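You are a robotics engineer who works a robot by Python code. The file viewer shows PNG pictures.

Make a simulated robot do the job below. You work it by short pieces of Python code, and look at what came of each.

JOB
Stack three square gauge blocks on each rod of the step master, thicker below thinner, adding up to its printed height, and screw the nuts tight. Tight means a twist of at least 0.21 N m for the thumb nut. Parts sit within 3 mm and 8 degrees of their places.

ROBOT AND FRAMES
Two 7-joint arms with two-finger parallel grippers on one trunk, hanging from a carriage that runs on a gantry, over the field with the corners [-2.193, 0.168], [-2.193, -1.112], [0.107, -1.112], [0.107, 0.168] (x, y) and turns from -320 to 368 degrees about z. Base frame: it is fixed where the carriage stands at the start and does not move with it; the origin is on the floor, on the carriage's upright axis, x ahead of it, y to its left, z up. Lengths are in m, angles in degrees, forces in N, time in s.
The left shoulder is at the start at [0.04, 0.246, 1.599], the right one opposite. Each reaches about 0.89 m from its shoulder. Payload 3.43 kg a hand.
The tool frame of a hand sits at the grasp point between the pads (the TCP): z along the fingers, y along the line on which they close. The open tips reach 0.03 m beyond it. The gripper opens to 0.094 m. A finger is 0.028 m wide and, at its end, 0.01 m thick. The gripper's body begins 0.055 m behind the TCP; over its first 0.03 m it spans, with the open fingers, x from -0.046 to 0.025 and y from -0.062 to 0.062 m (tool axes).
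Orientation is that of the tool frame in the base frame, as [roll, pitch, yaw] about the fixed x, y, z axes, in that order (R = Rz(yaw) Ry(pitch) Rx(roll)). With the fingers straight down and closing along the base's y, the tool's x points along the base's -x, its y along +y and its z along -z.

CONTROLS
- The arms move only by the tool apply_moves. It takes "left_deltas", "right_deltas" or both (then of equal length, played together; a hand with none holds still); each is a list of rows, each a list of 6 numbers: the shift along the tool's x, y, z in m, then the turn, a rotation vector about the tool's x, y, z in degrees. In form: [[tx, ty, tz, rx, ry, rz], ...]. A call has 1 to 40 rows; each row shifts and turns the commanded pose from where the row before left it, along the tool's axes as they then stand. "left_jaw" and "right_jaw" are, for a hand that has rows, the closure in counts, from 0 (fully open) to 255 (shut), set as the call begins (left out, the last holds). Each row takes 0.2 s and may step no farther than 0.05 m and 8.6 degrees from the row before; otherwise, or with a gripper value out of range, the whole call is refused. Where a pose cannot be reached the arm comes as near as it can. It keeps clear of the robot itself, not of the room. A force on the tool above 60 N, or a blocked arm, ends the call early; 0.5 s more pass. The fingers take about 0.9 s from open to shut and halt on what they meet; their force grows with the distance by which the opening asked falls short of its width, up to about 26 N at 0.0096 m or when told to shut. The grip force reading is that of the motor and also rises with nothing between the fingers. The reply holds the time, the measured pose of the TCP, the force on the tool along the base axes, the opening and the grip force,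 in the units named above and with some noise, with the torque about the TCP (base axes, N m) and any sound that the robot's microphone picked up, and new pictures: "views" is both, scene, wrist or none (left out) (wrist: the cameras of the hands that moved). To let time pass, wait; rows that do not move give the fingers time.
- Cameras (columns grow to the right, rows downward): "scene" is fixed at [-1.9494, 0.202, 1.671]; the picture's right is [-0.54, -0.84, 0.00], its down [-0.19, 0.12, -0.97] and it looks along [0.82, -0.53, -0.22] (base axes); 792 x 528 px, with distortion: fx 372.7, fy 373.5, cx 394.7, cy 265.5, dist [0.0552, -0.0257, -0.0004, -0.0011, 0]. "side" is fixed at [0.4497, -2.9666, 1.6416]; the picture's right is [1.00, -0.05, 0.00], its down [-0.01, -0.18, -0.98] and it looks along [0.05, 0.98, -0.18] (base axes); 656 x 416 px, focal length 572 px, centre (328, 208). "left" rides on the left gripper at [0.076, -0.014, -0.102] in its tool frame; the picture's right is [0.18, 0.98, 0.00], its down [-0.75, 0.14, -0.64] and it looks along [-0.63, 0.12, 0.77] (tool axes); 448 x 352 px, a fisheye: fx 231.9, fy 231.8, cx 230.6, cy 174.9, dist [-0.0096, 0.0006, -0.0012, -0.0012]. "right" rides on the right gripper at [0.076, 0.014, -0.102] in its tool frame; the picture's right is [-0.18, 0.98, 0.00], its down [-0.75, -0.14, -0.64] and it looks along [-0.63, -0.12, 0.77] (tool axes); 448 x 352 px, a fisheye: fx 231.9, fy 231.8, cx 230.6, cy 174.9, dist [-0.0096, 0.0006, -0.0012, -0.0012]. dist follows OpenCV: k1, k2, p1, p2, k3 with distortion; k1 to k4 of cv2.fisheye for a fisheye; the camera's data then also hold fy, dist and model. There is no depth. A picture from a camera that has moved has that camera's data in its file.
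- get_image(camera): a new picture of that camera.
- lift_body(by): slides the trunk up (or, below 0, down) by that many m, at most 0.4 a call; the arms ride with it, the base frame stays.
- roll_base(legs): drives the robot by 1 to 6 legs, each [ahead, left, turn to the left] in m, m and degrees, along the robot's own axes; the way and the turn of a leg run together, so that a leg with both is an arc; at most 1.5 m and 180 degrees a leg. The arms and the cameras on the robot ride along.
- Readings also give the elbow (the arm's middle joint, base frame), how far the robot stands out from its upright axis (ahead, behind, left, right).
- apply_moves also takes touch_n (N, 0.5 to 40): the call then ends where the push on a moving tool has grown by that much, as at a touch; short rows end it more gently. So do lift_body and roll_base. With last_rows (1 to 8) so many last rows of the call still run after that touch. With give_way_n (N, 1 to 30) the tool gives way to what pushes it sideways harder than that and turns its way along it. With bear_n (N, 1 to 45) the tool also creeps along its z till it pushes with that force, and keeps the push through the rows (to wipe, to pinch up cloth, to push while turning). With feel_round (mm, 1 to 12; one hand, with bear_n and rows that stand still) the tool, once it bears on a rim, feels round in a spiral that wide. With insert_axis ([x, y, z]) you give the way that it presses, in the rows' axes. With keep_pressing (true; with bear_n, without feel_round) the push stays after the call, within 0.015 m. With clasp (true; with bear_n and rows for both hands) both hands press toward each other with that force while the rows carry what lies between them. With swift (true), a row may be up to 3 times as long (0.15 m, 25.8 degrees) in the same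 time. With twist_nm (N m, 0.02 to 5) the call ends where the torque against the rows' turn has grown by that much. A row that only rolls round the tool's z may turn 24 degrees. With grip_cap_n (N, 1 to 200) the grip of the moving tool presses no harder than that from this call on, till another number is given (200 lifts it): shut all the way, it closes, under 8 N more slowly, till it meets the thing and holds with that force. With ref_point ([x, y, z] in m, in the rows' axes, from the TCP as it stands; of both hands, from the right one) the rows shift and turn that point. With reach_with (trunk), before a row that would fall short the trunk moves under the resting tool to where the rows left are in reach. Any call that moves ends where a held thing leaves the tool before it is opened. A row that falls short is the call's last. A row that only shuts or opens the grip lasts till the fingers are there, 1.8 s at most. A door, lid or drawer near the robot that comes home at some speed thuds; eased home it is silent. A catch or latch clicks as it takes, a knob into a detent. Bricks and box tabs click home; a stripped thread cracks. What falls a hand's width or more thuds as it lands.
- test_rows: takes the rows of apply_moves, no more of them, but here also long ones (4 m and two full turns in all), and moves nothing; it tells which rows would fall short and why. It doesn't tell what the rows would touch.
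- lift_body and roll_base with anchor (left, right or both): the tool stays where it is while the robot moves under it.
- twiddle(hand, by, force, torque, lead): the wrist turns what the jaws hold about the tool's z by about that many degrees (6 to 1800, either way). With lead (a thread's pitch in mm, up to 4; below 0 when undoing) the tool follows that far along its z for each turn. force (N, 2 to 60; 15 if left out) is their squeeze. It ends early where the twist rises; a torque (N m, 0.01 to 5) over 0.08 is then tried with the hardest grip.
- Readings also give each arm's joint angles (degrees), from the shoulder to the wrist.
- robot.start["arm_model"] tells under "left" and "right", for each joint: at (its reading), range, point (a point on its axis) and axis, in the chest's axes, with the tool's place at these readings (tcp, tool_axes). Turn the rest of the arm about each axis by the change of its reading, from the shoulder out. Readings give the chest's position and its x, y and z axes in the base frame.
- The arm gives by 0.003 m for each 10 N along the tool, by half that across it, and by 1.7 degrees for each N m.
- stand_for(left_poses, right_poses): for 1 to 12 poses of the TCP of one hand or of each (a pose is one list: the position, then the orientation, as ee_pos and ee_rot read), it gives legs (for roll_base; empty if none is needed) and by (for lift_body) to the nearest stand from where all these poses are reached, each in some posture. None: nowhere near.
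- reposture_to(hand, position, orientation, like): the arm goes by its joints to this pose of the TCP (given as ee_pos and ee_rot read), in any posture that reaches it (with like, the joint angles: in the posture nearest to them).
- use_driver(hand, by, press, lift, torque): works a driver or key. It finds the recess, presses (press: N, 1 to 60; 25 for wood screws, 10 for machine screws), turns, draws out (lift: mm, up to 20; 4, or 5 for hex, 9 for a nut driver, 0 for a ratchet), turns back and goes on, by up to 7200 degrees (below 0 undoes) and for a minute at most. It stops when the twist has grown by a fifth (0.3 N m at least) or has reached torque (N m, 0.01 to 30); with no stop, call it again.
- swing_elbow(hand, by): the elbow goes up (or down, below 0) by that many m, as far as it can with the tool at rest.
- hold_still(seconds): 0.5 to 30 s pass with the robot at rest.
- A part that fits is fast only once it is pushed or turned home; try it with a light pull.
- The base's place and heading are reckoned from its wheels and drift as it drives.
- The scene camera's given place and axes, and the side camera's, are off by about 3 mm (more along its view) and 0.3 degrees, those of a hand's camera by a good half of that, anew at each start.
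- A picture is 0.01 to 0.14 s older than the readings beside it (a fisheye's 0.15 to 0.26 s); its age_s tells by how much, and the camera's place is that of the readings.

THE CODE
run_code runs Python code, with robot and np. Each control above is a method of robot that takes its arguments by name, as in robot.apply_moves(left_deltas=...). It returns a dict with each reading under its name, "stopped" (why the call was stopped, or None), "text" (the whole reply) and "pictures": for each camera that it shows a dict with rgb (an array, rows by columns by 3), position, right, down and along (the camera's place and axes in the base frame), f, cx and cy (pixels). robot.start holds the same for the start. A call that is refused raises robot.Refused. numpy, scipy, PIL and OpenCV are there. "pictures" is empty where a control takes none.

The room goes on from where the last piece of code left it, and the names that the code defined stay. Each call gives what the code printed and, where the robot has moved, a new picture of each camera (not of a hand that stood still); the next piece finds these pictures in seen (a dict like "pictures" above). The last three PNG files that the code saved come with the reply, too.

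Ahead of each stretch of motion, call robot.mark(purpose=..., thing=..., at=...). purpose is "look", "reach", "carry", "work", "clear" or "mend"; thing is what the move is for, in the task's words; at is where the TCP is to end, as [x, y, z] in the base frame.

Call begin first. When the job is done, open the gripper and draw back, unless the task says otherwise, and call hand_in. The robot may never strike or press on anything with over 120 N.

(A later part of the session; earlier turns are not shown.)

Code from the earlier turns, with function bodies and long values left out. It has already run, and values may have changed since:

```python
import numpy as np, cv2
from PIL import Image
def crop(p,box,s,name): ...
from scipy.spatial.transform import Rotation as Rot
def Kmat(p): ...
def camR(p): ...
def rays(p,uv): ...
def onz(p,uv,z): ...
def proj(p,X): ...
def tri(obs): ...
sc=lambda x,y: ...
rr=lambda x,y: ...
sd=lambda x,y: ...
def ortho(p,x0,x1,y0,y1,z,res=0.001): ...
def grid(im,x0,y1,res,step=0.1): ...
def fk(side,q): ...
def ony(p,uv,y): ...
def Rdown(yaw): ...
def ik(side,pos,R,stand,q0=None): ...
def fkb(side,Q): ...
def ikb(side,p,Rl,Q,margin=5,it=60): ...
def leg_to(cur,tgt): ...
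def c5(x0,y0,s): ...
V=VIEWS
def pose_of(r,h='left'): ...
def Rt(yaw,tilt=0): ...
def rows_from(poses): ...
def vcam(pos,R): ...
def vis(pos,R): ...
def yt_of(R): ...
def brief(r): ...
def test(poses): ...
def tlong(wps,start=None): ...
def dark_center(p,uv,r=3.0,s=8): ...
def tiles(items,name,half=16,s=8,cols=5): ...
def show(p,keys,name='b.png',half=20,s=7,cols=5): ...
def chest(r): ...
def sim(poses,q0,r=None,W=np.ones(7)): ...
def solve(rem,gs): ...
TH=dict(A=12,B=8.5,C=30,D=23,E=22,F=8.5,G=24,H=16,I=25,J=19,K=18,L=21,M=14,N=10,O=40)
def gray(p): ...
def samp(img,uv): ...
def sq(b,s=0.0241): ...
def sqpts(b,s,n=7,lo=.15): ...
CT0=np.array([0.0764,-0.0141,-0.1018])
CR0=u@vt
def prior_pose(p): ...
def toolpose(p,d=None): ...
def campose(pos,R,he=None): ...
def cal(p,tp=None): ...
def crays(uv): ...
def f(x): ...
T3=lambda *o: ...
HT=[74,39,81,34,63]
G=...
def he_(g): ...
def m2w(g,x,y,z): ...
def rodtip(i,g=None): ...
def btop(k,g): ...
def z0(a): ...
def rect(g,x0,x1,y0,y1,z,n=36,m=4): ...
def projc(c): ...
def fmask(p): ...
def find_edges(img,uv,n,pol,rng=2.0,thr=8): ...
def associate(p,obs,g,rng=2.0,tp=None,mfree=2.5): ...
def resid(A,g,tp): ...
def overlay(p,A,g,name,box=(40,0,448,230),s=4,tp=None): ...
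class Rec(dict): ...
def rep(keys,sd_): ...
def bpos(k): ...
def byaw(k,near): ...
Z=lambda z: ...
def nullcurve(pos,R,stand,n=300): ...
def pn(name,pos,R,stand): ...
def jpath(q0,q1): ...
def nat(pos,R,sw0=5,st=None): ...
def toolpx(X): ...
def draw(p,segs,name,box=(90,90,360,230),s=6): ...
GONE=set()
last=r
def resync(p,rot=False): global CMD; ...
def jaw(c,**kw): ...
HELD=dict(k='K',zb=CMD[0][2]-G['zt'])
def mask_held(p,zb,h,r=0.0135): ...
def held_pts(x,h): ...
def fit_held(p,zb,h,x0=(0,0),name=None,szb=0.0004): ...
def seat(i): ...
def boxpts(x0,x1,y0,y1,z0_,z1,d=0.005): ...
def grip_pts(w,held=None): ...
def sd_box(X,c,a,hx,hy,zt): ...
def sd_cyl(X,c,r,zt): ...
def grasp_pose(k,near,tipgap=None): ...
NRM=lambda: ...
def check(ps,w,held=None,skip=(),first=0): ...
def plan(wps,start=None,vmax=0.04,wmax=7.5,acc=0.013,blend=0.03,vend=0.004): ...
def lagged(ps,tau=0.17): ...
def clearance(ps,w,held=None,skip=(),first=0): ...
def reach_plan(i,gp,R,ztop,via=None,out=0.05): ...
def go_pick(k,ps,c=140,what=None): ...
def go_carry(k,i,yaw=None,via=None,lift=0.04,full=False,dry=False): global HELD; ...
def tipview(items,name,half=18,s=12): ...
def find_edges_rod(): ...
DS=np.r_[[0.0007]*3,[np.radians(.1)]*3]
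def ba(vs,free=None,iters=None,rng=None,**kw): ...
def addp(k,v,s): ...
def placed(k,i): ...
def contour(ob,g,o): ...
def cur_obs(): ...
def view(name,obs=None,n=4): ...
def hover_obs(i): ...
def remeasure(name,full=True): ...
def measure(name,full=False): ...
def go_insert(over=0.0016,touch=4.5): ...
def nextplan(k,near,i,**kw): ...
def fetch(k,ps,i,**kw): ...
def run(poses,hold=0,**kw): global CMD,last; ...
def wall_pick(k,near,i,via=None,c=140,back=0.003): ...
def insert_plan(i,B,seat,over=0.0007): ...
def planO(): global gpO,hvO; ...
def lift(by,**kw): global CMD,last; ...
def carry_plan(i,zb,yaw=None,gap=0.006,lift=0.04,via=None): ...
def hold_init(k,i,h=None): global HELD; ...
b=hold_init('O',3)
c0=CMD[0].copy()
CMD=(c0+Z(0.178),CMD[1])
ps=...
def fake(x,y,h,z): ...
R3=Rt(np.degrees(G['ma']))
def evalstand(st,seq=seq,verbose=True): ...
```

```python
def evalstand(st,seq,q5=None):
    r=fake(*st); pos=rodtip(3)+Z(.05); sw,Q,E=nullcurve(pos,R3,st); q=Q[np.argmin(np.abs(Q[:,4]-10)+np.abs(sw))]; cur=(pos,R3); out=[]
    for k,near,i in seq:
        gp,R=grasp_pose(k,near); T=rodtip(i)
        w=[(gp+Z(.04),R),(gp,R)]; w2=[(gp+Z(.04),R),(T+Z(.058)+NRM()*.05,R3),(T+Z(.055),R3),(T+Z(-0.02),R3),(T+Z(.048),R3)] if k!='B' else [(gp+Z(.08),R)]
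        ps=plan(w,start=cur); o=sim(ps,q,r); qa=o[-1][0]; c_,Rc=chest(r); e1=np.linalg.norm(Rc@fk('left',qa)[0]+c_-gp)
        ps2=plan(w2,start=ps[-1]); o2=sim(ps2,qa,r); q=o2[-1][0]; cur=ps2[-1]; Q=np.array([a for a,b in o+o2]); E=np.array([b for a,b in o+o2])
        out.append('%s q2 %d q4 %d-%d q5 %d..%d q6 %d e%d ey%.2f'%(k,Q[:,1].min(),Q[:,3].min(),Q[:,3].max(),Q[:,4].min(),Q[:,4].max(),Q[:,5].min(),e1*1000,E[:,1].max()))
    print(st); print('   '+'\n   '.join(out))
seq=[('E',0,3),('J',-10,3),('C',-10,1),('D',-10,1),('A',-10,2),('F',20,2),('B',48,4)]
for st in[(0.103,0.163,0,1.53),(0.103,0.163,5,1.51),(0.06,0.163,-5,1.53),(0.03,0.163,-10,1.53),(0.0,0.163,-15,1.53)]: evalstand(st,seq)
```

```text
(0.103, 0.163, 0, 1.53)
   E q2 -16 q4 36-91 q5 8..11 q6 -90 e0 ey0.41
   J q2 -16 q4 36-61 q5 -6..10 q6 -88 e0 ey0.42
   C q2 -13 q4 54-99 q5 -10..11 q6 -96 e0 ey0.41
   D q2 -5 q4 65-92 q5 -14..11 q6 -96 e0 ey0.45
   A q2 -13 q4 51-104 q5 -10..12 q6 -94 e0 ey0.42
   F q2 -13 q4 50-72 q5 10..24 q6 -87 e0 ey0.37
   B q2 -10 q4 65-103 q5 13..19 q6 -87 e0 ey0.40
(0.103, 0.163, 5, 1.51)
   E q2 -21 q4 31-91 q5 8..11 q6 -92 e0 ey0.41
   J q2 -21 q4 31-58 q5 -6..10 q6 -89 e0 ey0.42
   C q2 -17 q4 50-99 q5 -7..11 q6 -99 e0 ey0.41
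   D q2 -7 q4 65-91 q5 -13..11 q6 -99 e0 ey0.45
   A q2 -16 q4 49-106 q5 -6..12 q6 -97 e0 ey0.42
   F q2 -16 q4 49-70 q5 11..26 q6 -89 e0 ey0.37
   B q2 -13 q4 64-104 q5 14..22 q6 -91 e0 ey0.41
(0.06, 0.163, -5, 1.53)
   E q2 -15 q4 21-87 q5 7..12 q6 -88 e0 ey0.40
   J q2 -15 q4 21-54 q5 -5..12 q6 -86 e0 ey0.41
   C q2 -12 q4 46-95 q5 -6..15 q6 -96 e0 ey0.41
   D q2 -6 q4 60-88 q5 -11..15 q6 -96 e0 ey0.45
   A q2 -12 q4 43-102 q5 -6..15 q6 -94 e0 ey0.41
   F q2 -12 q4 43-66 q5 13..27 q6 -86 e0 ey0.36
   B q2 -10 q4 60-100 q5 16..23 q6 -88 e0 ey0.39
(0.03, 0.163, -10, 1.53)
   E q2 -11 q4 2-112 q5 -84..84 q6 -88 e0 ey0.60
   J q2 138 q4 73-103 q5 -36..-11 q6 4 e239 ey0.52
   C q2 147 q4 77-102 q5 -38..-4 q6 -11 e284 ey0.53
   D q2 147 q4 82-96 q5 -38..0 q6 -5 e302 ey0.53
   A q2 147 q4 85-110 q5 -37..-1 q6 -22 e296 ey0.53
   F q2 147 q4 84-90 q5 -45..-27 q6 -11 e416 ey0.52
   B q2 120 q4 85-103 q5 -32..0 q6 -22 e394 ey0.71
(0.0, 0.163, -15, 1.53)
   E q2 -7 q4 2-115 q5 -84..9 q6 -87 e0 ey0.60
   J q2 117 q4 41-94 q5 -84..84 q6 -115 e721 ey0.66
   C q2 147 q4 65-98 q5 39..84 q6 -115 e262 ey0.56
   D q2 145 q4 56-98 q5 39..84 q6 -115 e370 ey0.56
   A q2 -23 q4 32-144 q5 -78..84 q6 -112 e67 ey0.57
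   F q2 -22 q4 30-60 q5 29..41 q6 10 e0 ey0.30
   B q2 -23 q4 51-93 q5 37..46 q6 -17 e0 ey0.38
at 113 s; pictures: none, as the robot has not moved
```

```python
for st in[(0.103,0.163,0,1.53),(0.103,0.163,-4,1.53),(0.103,0.163,-8,1.53),(0.08,0.163,-6,1.53)]:
    r=fake(*st); pos=rodtip(3)+Z(.05); sw,Q,E=nullcurve(pos,R3,st); q=Q[np.argmin(np.abs(Q[:,4]-10)+np.abs(sw))]; cur=(pos,R3); s=''
    for k,near,i in seq:
        gp,R=grasp_pose(k,near); ps=plan([(gp+Z(.04),R),(gp,R)],start=cur); qa=sim(ps,q,r)[-1][0]
        ps2=plan([(gp+Z(.04),R),(rodtip(i)+Z(.05),R3),(rodtip(i)+Z(-.015),R3)],start=ps[-1]); q=sim(ps2,qa,r)[-1][0]; cur=ps2[-1]
        s+=' %s(%d,%d,%d|%d,%d,%d)'%(k,qa[0],qa[1],qa[3],q[0],q[1],q[3])
    print(st,s)
```

```text
(0.103, 0.163, 0, 1.53)  E(-7,0,83|35,-17,32) J(27,2,40|35,-16,32) C(-12,1,89|8,-5,74) D(8,8,64|8,-5,74) A(-22,3,95|22,-11,48) F(10,-4,62|22,-11,48) B(-11,-6,88|170,147,144)
(0.103, 0.163, -4, 1.53)  E(-10,0,86|31,-13,41) J(22,3,47|31,-13,41) C(-14,0,91|5,-3,78) D(4,7,68|5,-3,78) A(-25,1,97|19,-8,54) F(7,-3,66|19,-8,54) B(-12,-8,89|170,147,2)
(0.103, 0.163, -8, 1.53)  E(-13,0,88|27,-10,49) J(17,4,52|27,-10,49) C(-17,-2,93|3,-2,81) D(1,7,71|3,-1,81) A(-27,0,98|16,-5,59) F(4,-2,70|16,-5,59) B(-12,-10,91|128,-23,144)
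(0.08, 0.163, -6, 1.53)  E(-8,0,84|35,-12,35) J(26,5,40|35,-12,35) C(-12,0,89|7,-3,75) D(7,10,64|8,-3,75) A(-23,2,95|22,-7,50) F(10,-2,63|22,-7,50) B(-10,-6,87|170,141,144)
at 113 s; pictures: none, as the robot has not moved
```

```python
up=CMD[0].copy(); up[2]=rodtip(3)[2]+0.048
ps=plan([(up,CMD[1]),(up+NRM()*0.06+[-0.02,0,0.004],CMD[1])],blend=0.022)
if check(ps,0.042):
    robot.mark(purpose='clear',thing='40 mm gauge block on its rod',at=ps[-1][0].tolist()); jaw(140); run(ps)
    p=view('pre_turn'); ba(['pre_turn'],free=[]); print(toolpose(p)[0],p['d']*1000)
    cur=np.array(last['robot x, y, heading']); lg=leg_to(cur,[0.102,0.162,-5]); print(cur,lg)
    robot.mark(purpose='reach',thing='near gauge blocks',at=CMD[0].tolist())
    r=robot.roll_base(legs=[lg],anchor='both'); last=r; print(r['text'])
```

```text
9 every row is in reach | clear {'s3': 7.9, 'r3': 12.7} | qmin [ -3   0  11  79  10 -98   2] qmax [  5   2  18 100  12 -84   8]
t 114.2 pos [0.6565, 0.1648, 0.9246] rot [180.0, -0.2, 174.3] F [0.8, 0.1, -0.1] T [0.02, 0.02, 0.03] w 0.0429 g 0.1 q [  5   0  14  77  10 -82   7] elbow [0.33 0.29 1.2 ] chest 1.530 stop None err [-1.6  1.8 -0.3]
t 116.2 pos [0.644, 0.225, 1.0209] rot [180.0, -0.1, 174.1] F [0.9, 0.4, -0.1] T [-0.01, 0.03, 0.01] w 0.0429 g 0.1 q [ -3   0  19 100  10 -98   2] elbow [0.3  0.32 1.19] chest 1.530 stop None err [-0.1  2.3  0.9]
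[('pre_turn', 236, 0.18)]
[0.644  0.2235 1.02  ] [ 0.0539 -1.4918 -0.4529 -1.53   -0.0588  3.0563]
[  0.0987   0.1441 -36.    ] [-0.0032167869781390373, 0.01814260055836623, 31.0]
t: 121.2
left_ee_pos: [0.643, 0.2252, 1.0197]
left_ee_rot: [180.0, 0.2, 174.3]
left_wrist_force: [-0.3, 0.0, -0.1]
left_torque: [0.0, -0.02, 0.02]
left_grip_width: 0.0429
left_finger_force: 0.1
left_joint angles: [19.7, -5.4, -15.3, 72.2, 5.4, -92.5, 10.2]
left_elbow: [0.3041, 0.3489, 1.2232]
right_ee_pos: [0.4609, -0.1483, 1.0421]
right_ee_rot: [179.8, 0.2, 143.8]
right_wrist_force: [-0.1, -0.2, 0.4]
right_torque: [0.05, -0.03, -0.03]
right_grip_width: 0.0937
right_finger_force: 0.0
right_joint angles: [-8.1, 0.0, 3.9, 109.5, 3.1, -101.2, 24.2]
right_elbow: [0.1035, -0.0904, 1.1909]
trunk travel left (down, up): [-0.684, 0.097]
robot x, y, heading: [0.1018, 0.1588, -4.7]
stands out: [0.578, 0.094, 0.309, 0.337]
chest position: [0.1041, 0.1594, 1.5311]
chest axes: [[0.9962, -0.0875, 0.0001], [0.0875, 0.9962, -0.0001], [-0.0001, 0.0001, 1.0]]
at 121 s; pictures: scene, left, side
```

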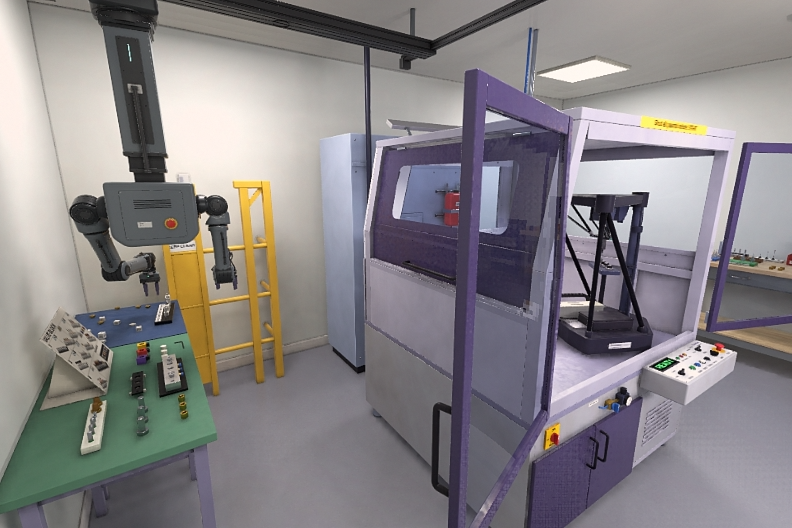

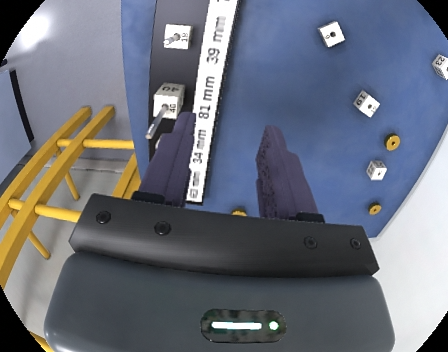

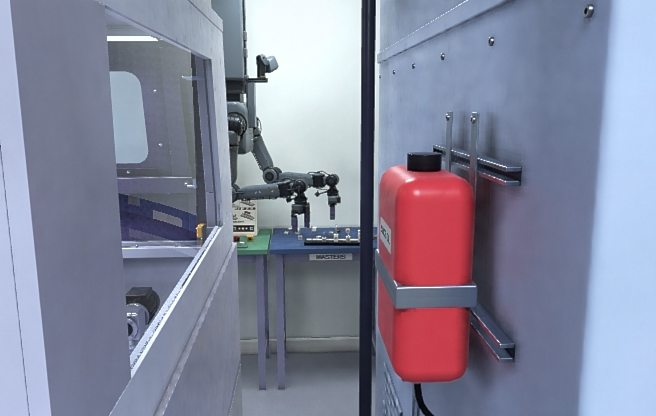

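```python
DR=[np.zeros(3),np.eye(3)]
_pose_of0=pose_of; _prior0=prior_pose
def pose_of(r,h='left'):
    p_,R_=_pose_of0(r,h); return DR[1]@p_+DR[0],DR[1]@R_
def prior_pose(p):
    pos,R=p['ee']; Rc=DR[1]@camR(p)@CR0.T; Rm=Rot.from_matrix([R,Rc]).mean().as_matrix(); pc=DR[1]@p['position']+DR[0]-Rm@CT0
    return 0.75*pos+0.25*pc,Rm
def register(name):
    global CMD
    p=view(name); p['ds']=np.array([.005,.005,.0007,np.radians(.1),np.radians(.1),np.radians(.6)])
    for rng in(5,4,3): s=ba([name],free=[],rng=rng,verbose=rng==3)
    d=p['d'].copy(); print('drift mm',d[:3]*1000,'deg',np.degrees(d[3:])); Rz=Rot.from_rotvec([0,0,d[5]]).as_matrix(); c0=p['pr'][0]; t=c0+[d[0],d[1],0]-Rz@c0
    DR[0]=Rz@DR[0]+t; DR[1]=Rz@DR[1]; resync(p,rot=True); overlay(p,p['A'],G,'a.png',s=3); print(CMD[0],yt_of(CMD[1]),np.degrees(CMD[1][:2,2])); return p
p=register('post_turn')
gp,R=grasp_pose('E',0); ps=plan([(gp+Z(.045),R),(gp,R)],blend=0.025); ok=check(ps,0.042)
```

```text
[('post_turn', 237, 0.2)]
drift mm [-0.4093  0.213   0.2015] deg [0.0031 0.0258 0.0687]
[0.6426 0.2254 1.0198] -5.546675485285391 [ 0.1568 -0.0929]
12 every row is in reach | clear {'E': 8.4} | qmin [-12  -5 -16  74   5 -93   9] qmax [ 18   2 -13  95   6 -76  10]
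at 121 s; pictures: scene, side, a.png
```

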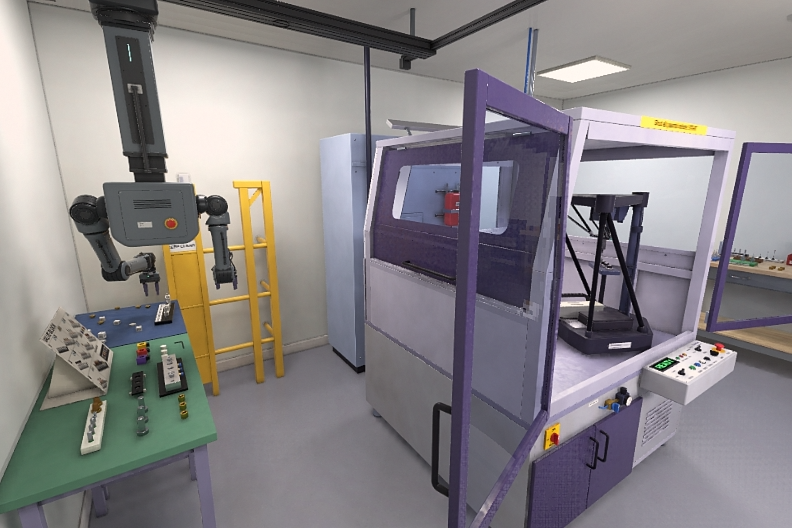

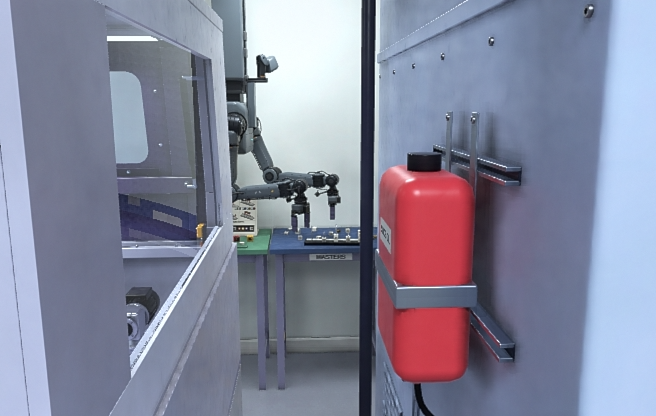

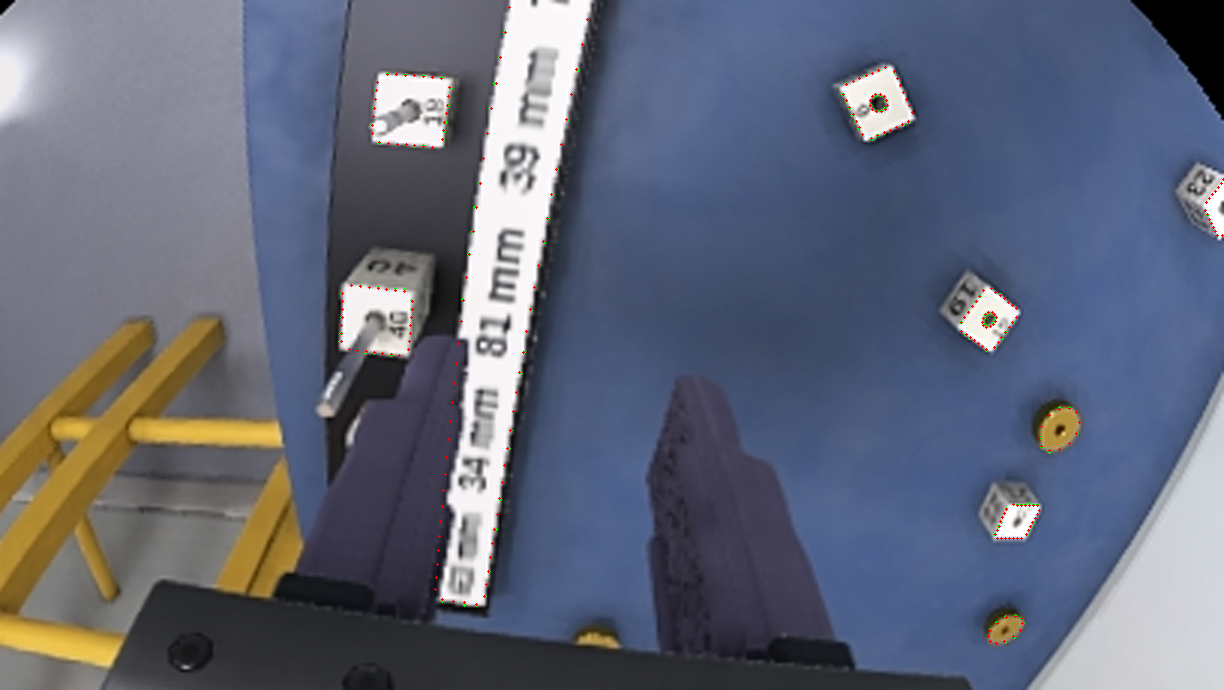

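```python
def go_pick(k,ps,c=140,what=None,release=True):
    if release: robot.mark(purpose='clear',thing=what or 'gauge block on its rod',at=CMD[0].tolist()); jaw(c)
    robot.mark(purpose='reach',thing=('%d mm gauge block'%TH[k]) if k in TH else 'thumb nut',at=ps[-1][0].tolist()); run(ps)
    p=view(k+'_pick'); s=ba([k+'_pick'],free=[]); tp=toolpose(p); print('d',p['d'][:3]*1000,'in tool',tp[1].T@(bpos(k)+Z(G['zt'])-tp[0])*1000); overlay(p,p['A'],G,'a.png',s=3); return p
def fetch(k,ps,i,release=True,**kw):
    p=go_pick(k,ps,release=release); tp=toolpose(p); b=tp[1].T@(bpos(k)+Z(G['zt'])-tp[0])
    if np.abs(b[:2]).max()<0.003 and abs(last['left_wrist_force'][2])<3 and last['stopped'] is None: return go_carry(k,i,**kw)
p=fetch('E',ps,3,release=False,lift=0.05)
```

```text
t 123.8 pos [0.4565, 0.3062, 0.8845] rot [-180.0, 0.0, 176.4] F [0.4, -0.1, -0.3] T [0.01, -0.04, 0.01] w 0.0429 g 0.1 q [-11   1 -13  87   5 -76   9] elbow [0.13 0.41 1.19] chest 1.531 stop None err [-0.9  0.3 -0.5]
[('E_pick', 143, 0.22)]
d [0.7212 0.2597 0.0761] in tool [-0.0327  0.128  35.2735]
15 every row is in reach | clear {'r3': 6.0} | qmin [-13 -10 -19  59   6 -93   9] qmax [ 26   2 -13  96   7 -77  14]
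t 124.9 pos [0.4573, 0.306, 0.8842] rot [-180.0, 0.0, 176.8] F [0.3, -0.9, -0.1] T [0.02, -0.04, 0.0] w 0.0239 g 26.3 q [-11   1 -13  87   6 -76   9] elbow [0.13 0.41 1.19] chest 1.531 stop None err [-0.   0.2 -0.1]
t 128.2 pos [0.6583, 0.1631, 1.0095] rot [-179.9, 0.2, 174.1] F [0.2, -0.2, -0.8] T [-0.01, 0.0, -0.02] w 0.0239 g 25.7 q [ 27 -10 -19  59   7 -87  14] elbow [0.33 0.32 1.25] chest 1.531 stop None err [ 0.3 -0.3  0.2]
[('E_hov', 206, 0.17)]
held [-0.14  0.75 35.76] [ 0.01 -0.1 ] n 49 res [0.05, -0.3, -0.12, 0.04, -0.08, 0.28]
d [-0.3546 -0.0081  0.1593] sd [0.1758 0.1281 0.2947] tip-bottom [ 0.2068  0.0675 -6.1866] tilt [ 0.0089 -0.0201] yaw -5.633017410700688
at 128 s; pictures: scene, left, side, b.png, a.png
```

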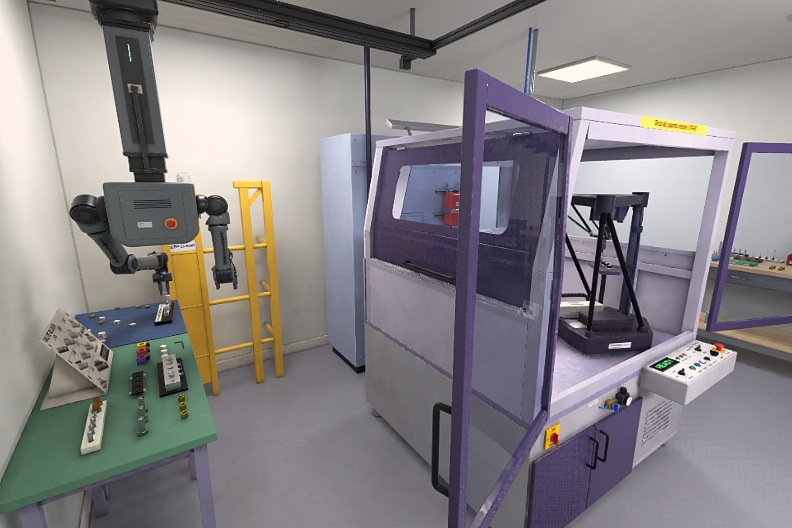

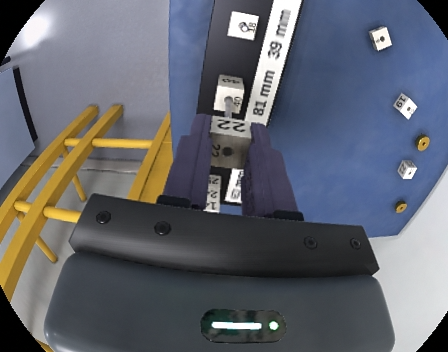

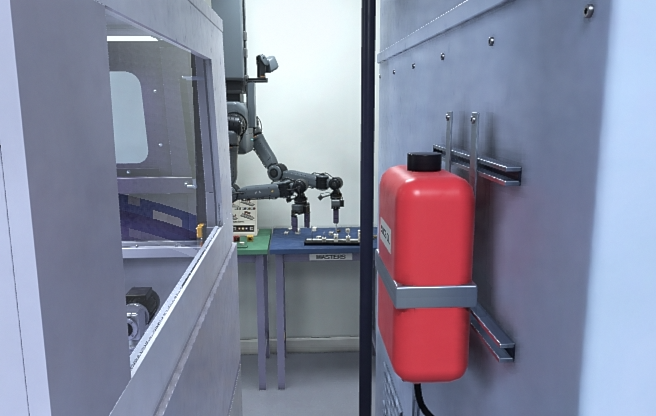

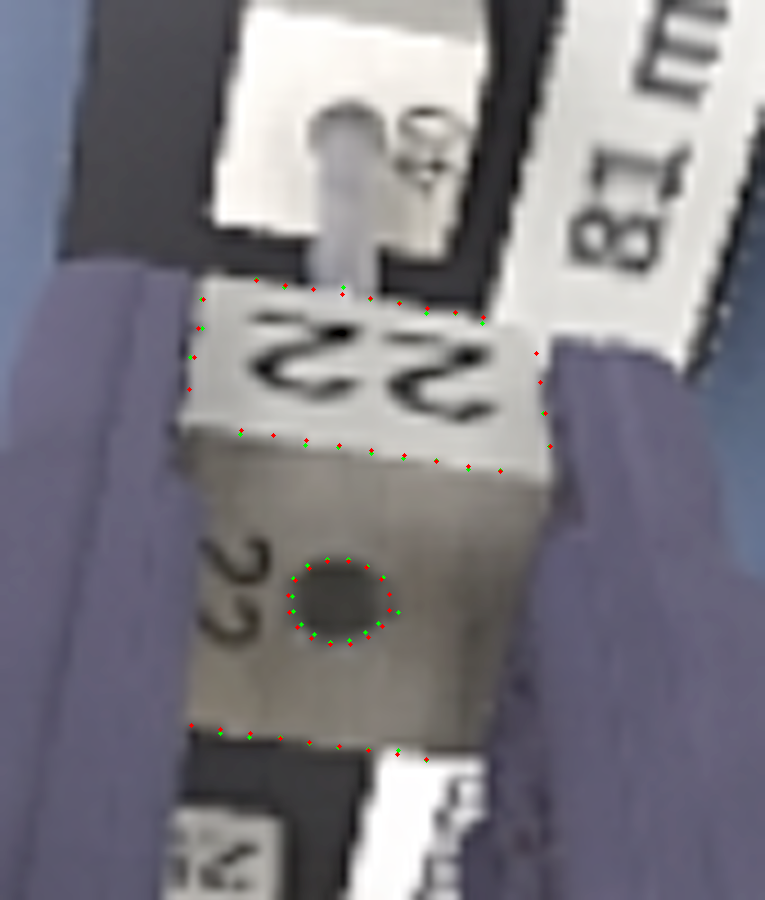

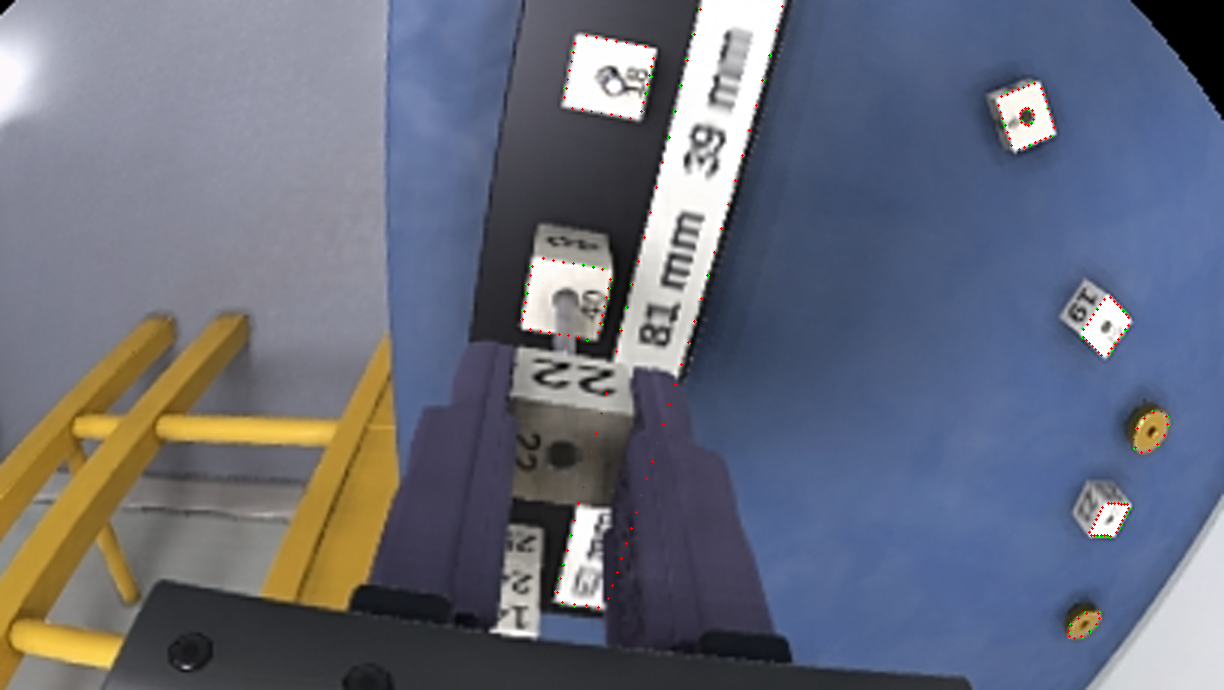

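```python
t=test(insert_plan(3,HELD['B'],seat(3),0.0016)); print(t)
if t.startswith('every') and go_insert(touch=5.5):
    Image.open('b.png').save('c.png')
    ps,ok=nextplan('J',-10,3)
    if ok: p=fetch('J',ps,3,lift=0.05)
```

```text
every row is in reach
clear {'s3': 4.2} tip to palm 32
t 132.8 pos [0.6584, 0.163, 0.9471] rot [-179.9, 0.1, 174.1] F [-0.8, 0.2, 0.7] T [0.01, -0.01, 0.01] w 0.0239 g 25.9 q [ 31 -12 -17  42   6 -74  14] elbow [0.35 0.3  1.26] chest 1.531 stop stopped in row 19 (left hand): the force on the tool changed by as muc err [ 0.1 -0.1  1.9]
bottom above seat mm 0.29 xy off [ 1.0691 -0.3088]
16 every row is in reach | clear {'s3': 8.1, 'J': 7.2, 'r3': 11.9} | qmin [ 17 -12 -19  45 -10 -90 -11] qmax [ 30   4   4  67   7 -70  14]
t 133.6 pos [0.6584, 0.163, 0.9471] rot [-179.9, 0.1, 174.1] F [0.3, -0.1, 0.3] T [0.0, 0.02, 0.0] w 0.0430 g 0.0 q [ 31 -12 -17  42   6 -74  14] elbow [0.35 0.3  1.26] chest 1.531 stop None err [-0.9  0.1 -0. ]
t 136.9 pos [0.644, 0.4096, 0.8823] rot [-179.9, 0.2, 160.5] F [-0.2, -0.1, -0.4] T [0.0, -0.04, 0.01] w 0.0430 g 0.0 q [ 21   4   3  48  -9 -69 -11] elbow [0.32 0.42 1.23] chest 1.531 stop None err [-1.  -0.  -0.7]
[('J_pick', 151, 0.21)]
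d [0.748  0.1915 2.1129] in tool [-0.4391 -0.1556 35.5421]
14 every row is in reach | clear {'r3': 6.0} | qmin [ 17 -10 -19  52 -10 -91 -10] qmax [ 26   4   5  69   7 -72  14]
t 137.9 pos [0.6444, 0.4097, 0.8825] rot [-179.9, 0.3, 160.5] F [0.5, 0.4, -0.3] T [-0.01, 0.0, -0.01] w 0.0238 g 26.3 q [ 21   4   3  48  -9 -69 -11] elbow [0.32 0.42 1.23] chest 1.531 stop None err [-0.3 -0.3 -2.1]
t 141.0 pos [0.6562, 0.1634, 1.007] rot [-179.8, -0.3, 174.0] F [0.2, 0.5, -1.9] T [0.0, -0.01, 0.02] w 0.0238 g 26.4 q [ 27 -10 -19  58   6 -87  14] elbow [0.33 0.32 1.25] chest 1.531 stop None err [-1.4 -0.  -2.5]
[('J_hov', 171, 0.21)]
held [ 0.04  0.47 35.92] [-0.18  0.02] n 24 res [0.29, 0.15, 0.24, 0.25, 0.09, 0.15]
d [1.366  0.0106 1.2671] sd [0.1902 0.1313 0.3351] tip-bottom [ 0.9934  0.2374 -4.3352] tilt [-0.201  -0.1475] yaw -5.860860795568499
at 141 s; pictures: scene, side, c.png, b.png, a.png
```

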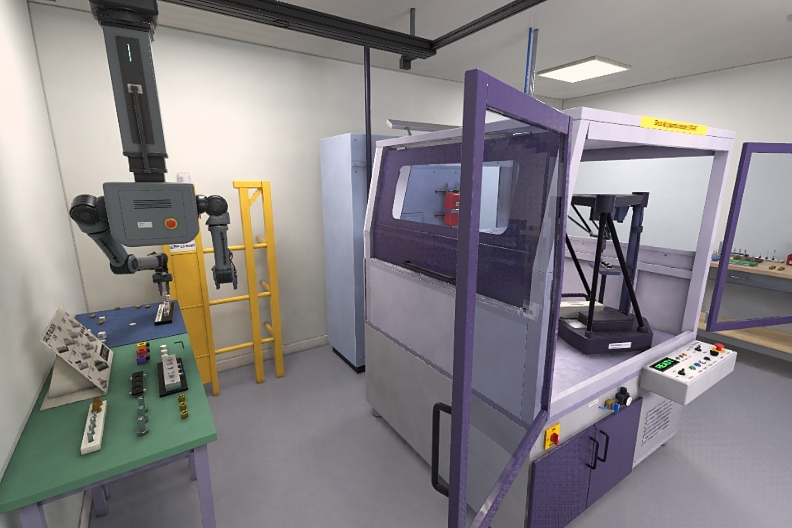

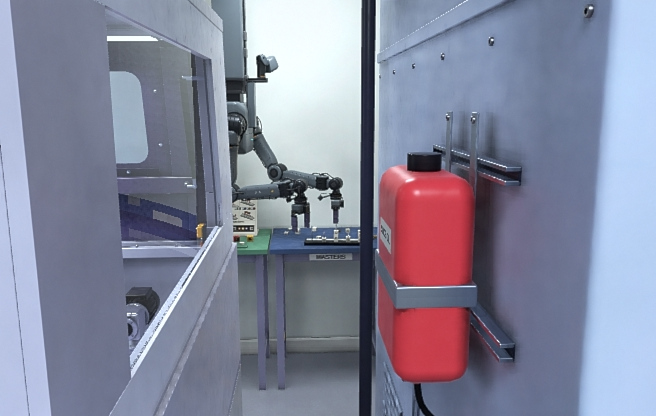

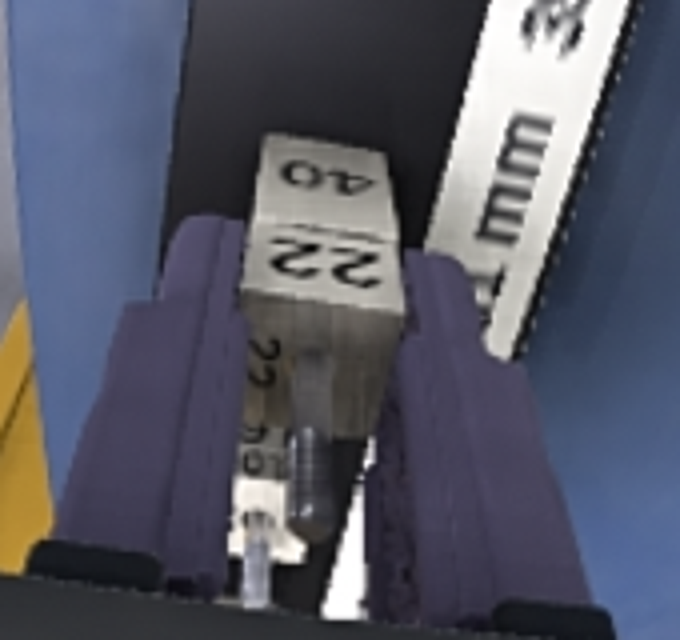

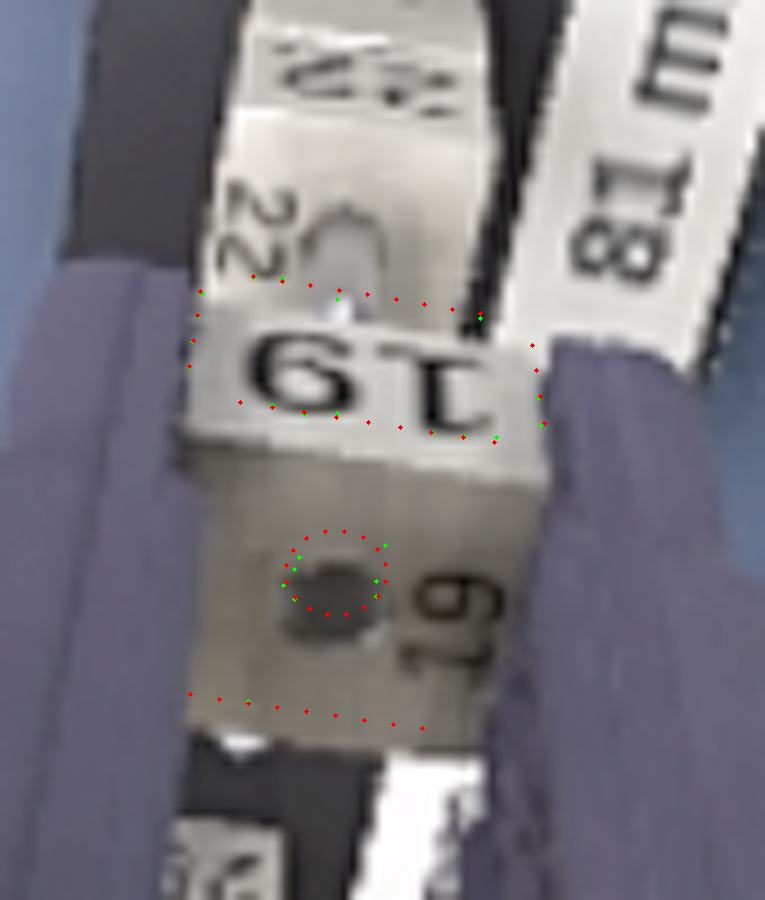

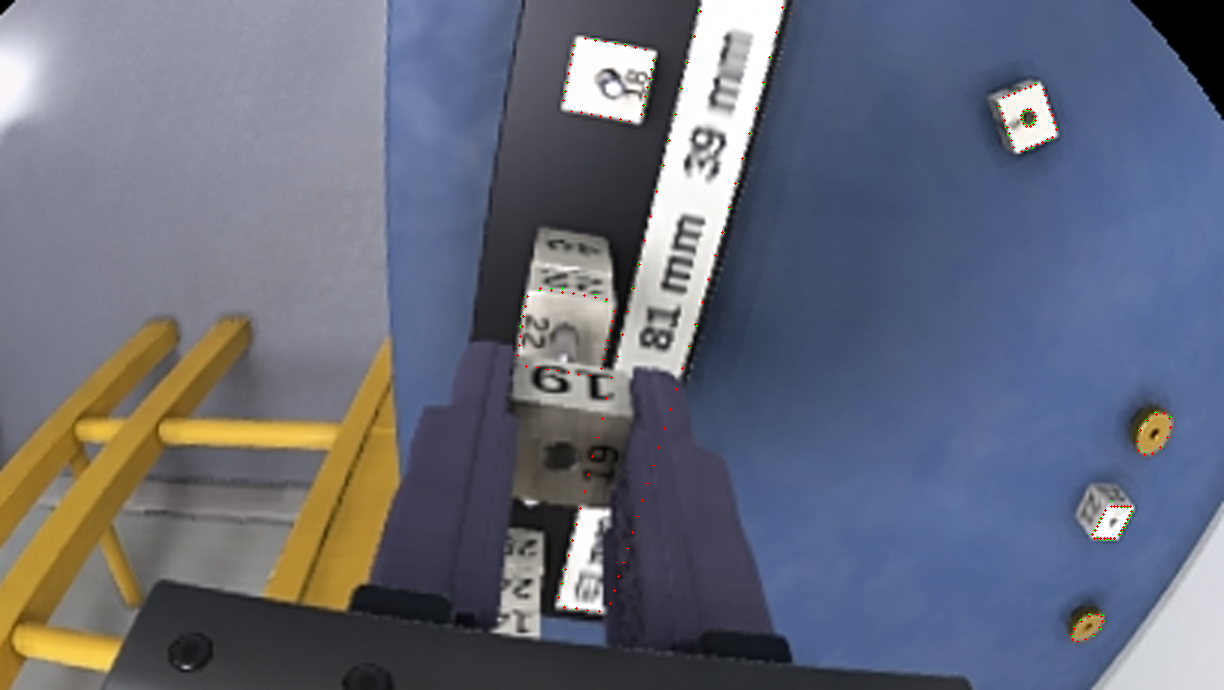

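```python
def held_score(p,x,h):
    X,N,T,pol=held_pts(x,h); uv=toolpx(X); n=toolpx(X+1e-4*N)-uv; n/=np.linalg.norm(n,axis=1)[:,None]; g=np.sqrt(gray(p))
    d=samp(g,uv-.8*n)-samp(g,uv+.8*n); s=np.minimum(np.where(pol==0,np.abs(d),d*pol),2.0)
    return s[:27].sum()+1.5*s[35:].sum()
_fit_held0=fit_held
def fit_held(p,zb,h,x0=(0,0),name=None,szb=0.0005):
    xs=x0[0]+np.arange(-.004,.0041,.0002); sc_=[held_score(p,np.array([x,0.0005,zb,0,0]),h) for x in xs]
    return _fit_held0(p,zb,h,(xs[np.argmax(sc_)],0.0005),name,szb)
def pickfit(k):
    p=V[k+'_pick']; p['obs']=[o for o in p['obs'] if o!=('top',k)]; best=None
    for dz in(0,-.001,.001):
        p['d']=np.array([0,0,dz,0,0,0.]); ba([k+'_pick'],free=[],verbose=False,rng=2.5); r=resid(p['A'],G,toolpose(p)); sc_=np.exp(-r**2/2/.4**2).sum()-((p['d']/DS)**2).sum()
        if best is None or sc_>best[0]: best=(sc_,p['d'].copy())
    p['d']=best[1]; ba([k+'_pick'],free=[],iters=1,rng=1.5); tp=toolpose(p); b=tp[1].T@(bpos(k)+Z(G['zt'])-tp[0]); print('d',p['d'][:3]*1000,'in tool',b*1000); return b
b=pickfit('J'); HELD['zb']=b[2]; HELD['x']=b[0]; p=V['J_hov']; mask_held(p,HELD['zb'],HELD['h']); p=remeasure('J_hov',False)
```

```text
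[('J_pick', 123, 0.22)]
d [0.6869 0.1846 2.106 ] in tool [-0.484  -0.1346 35.5353]
[('J_hov', 171, 0.2)]
held [-1.84  0.81 34.87] [ 0.07 -0.01] n 45 res [-0.09, -0.1, -0.17, -0.3, -0.14, 0.32]
d [1.3757 0.0133 1.2813] sd [0.1895 0.1311 0.3342] tip-bottom [-0.9243  0.0899 -5.3927] tilt [-0.2021 -0.1494] yaw -5.859281381814242
at 141 s; pictures: b.png, a.png
```

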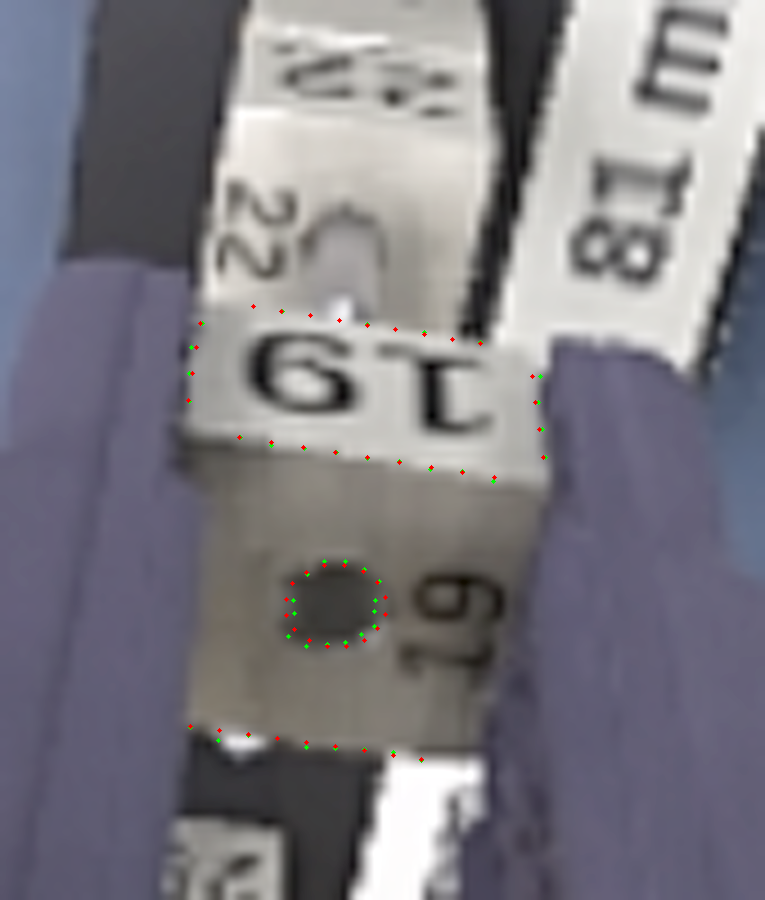

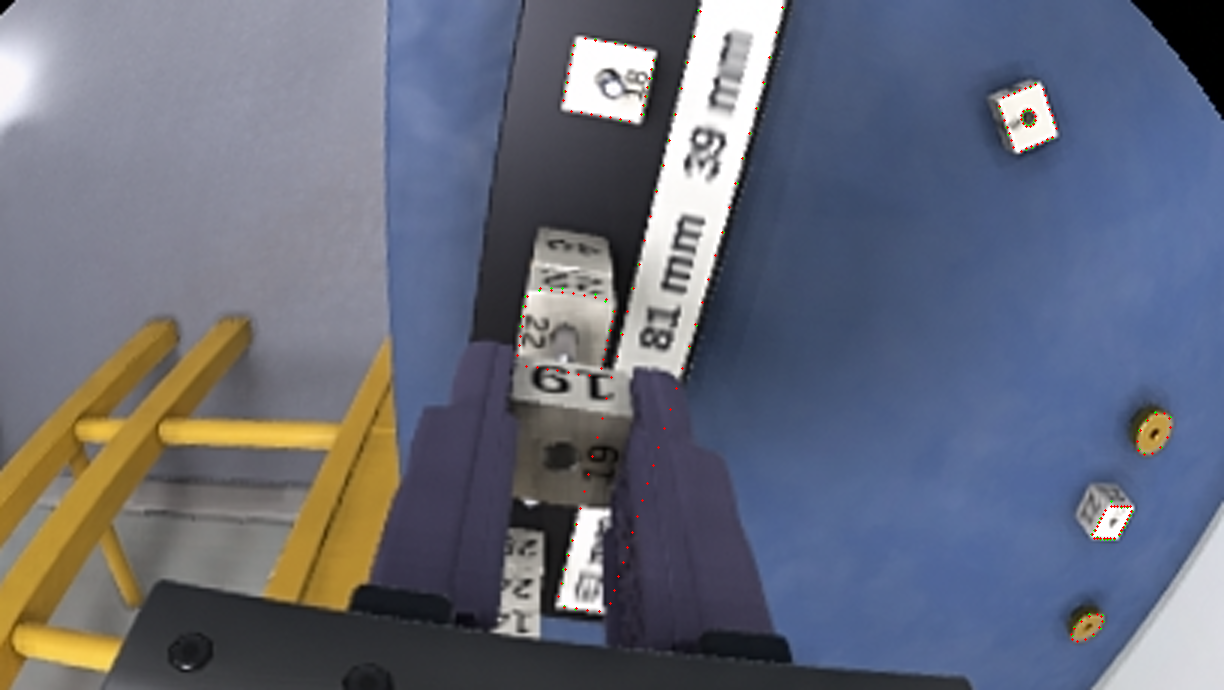

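```python
HELD['zb']=0.8827-G['zt']; p=remeasure('J_hov',False); V['J_pick']['ds']=DS*[1,1,3,1,1,1]
def go_pick(k,ps,c=140,what=None,release=True):
    if release: robot.mark(purpose='clear',thing=what or 'gauge block on its rod',at=CMD[0].tolist()); jaw(c)
    robot.mark(purpose='reach',thing=('%d mm gauge block'%TH[k]) if k in TH else 'thumb nut',at=ps[-1][0].tolist()); run(ps,hold=1)
    p=view(k+'_pick'); pickfit(k); overlay(p,p['A'],G,'a.png',s=3); return p
def go_carry(k,i,yaw=None,via=None,lift=0.04,full=False):
    b=hold_init(k,i); ps=carry_plan(i,b[2],yaw,via=via,lift=lift)
    if not check(ps,0.024,(b[2],HELD['h']),skip=(k,)): return
    robot.mark(purpose='reach',thing='%d mm gauge block'%TH[k],at=CMD[0].tolist()); jaw(255); GONE.add(k)
    robot.mark(purpose='carry',thing='%d mm gauge block to the %d mm rod'%(TH[k],HT[i-1]),at=np.r_[rodtip(i)[:2],seat(i)+b[2]].tolist())
    run(ps,hold=1); return measure(k+'_hov',full)
if go_insert(touch=5.5): ps,ok=nextplan('C',-10,3)
```

```text
[('J_hov', 171, 0.2)]
held [-1.26  0.54 33.94] [0.08 0.01] n 48 res [0.1, -0.2, -0.01, -0.39, -0.06, 0.33]
d [1.3757 0.0133 1.2813] sd [0.1895 0.1311 0.3342] tip-bottom [-0.3179  0.291  -6.3279] tilt [-0.2021 -0.1494] yaw -5.85927555124772
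clear {'s3': 2.3} tip to palm 52
t 144.3 pos [0.6569, 0.164, 0.9667] rot [-180.0, 0.1, 173.9] F [1.2, -1.0, 1.8] T [0.03, -0.03, 0.01] w 0.0238 g 26.4 q [ 28 -11 -18  49   6 -79  14] elbow [0.34 0.31 1.26] chest 1.531 stop None err [-0.4  0.5  1.3]
bottom above seat mm -0.54 xy off [ 0.1705 -0.4231]
18 every row is in reach | clear {'s3': 8.2, 'C': 8.0, 'r3': 12.3} | qmin [-16 -11 -19  52 -15 -92 -23] qmax [ 28   0  18 100   7 -76  14]
at 144 s; pictures: scene, left, side, a.png, b.png
```

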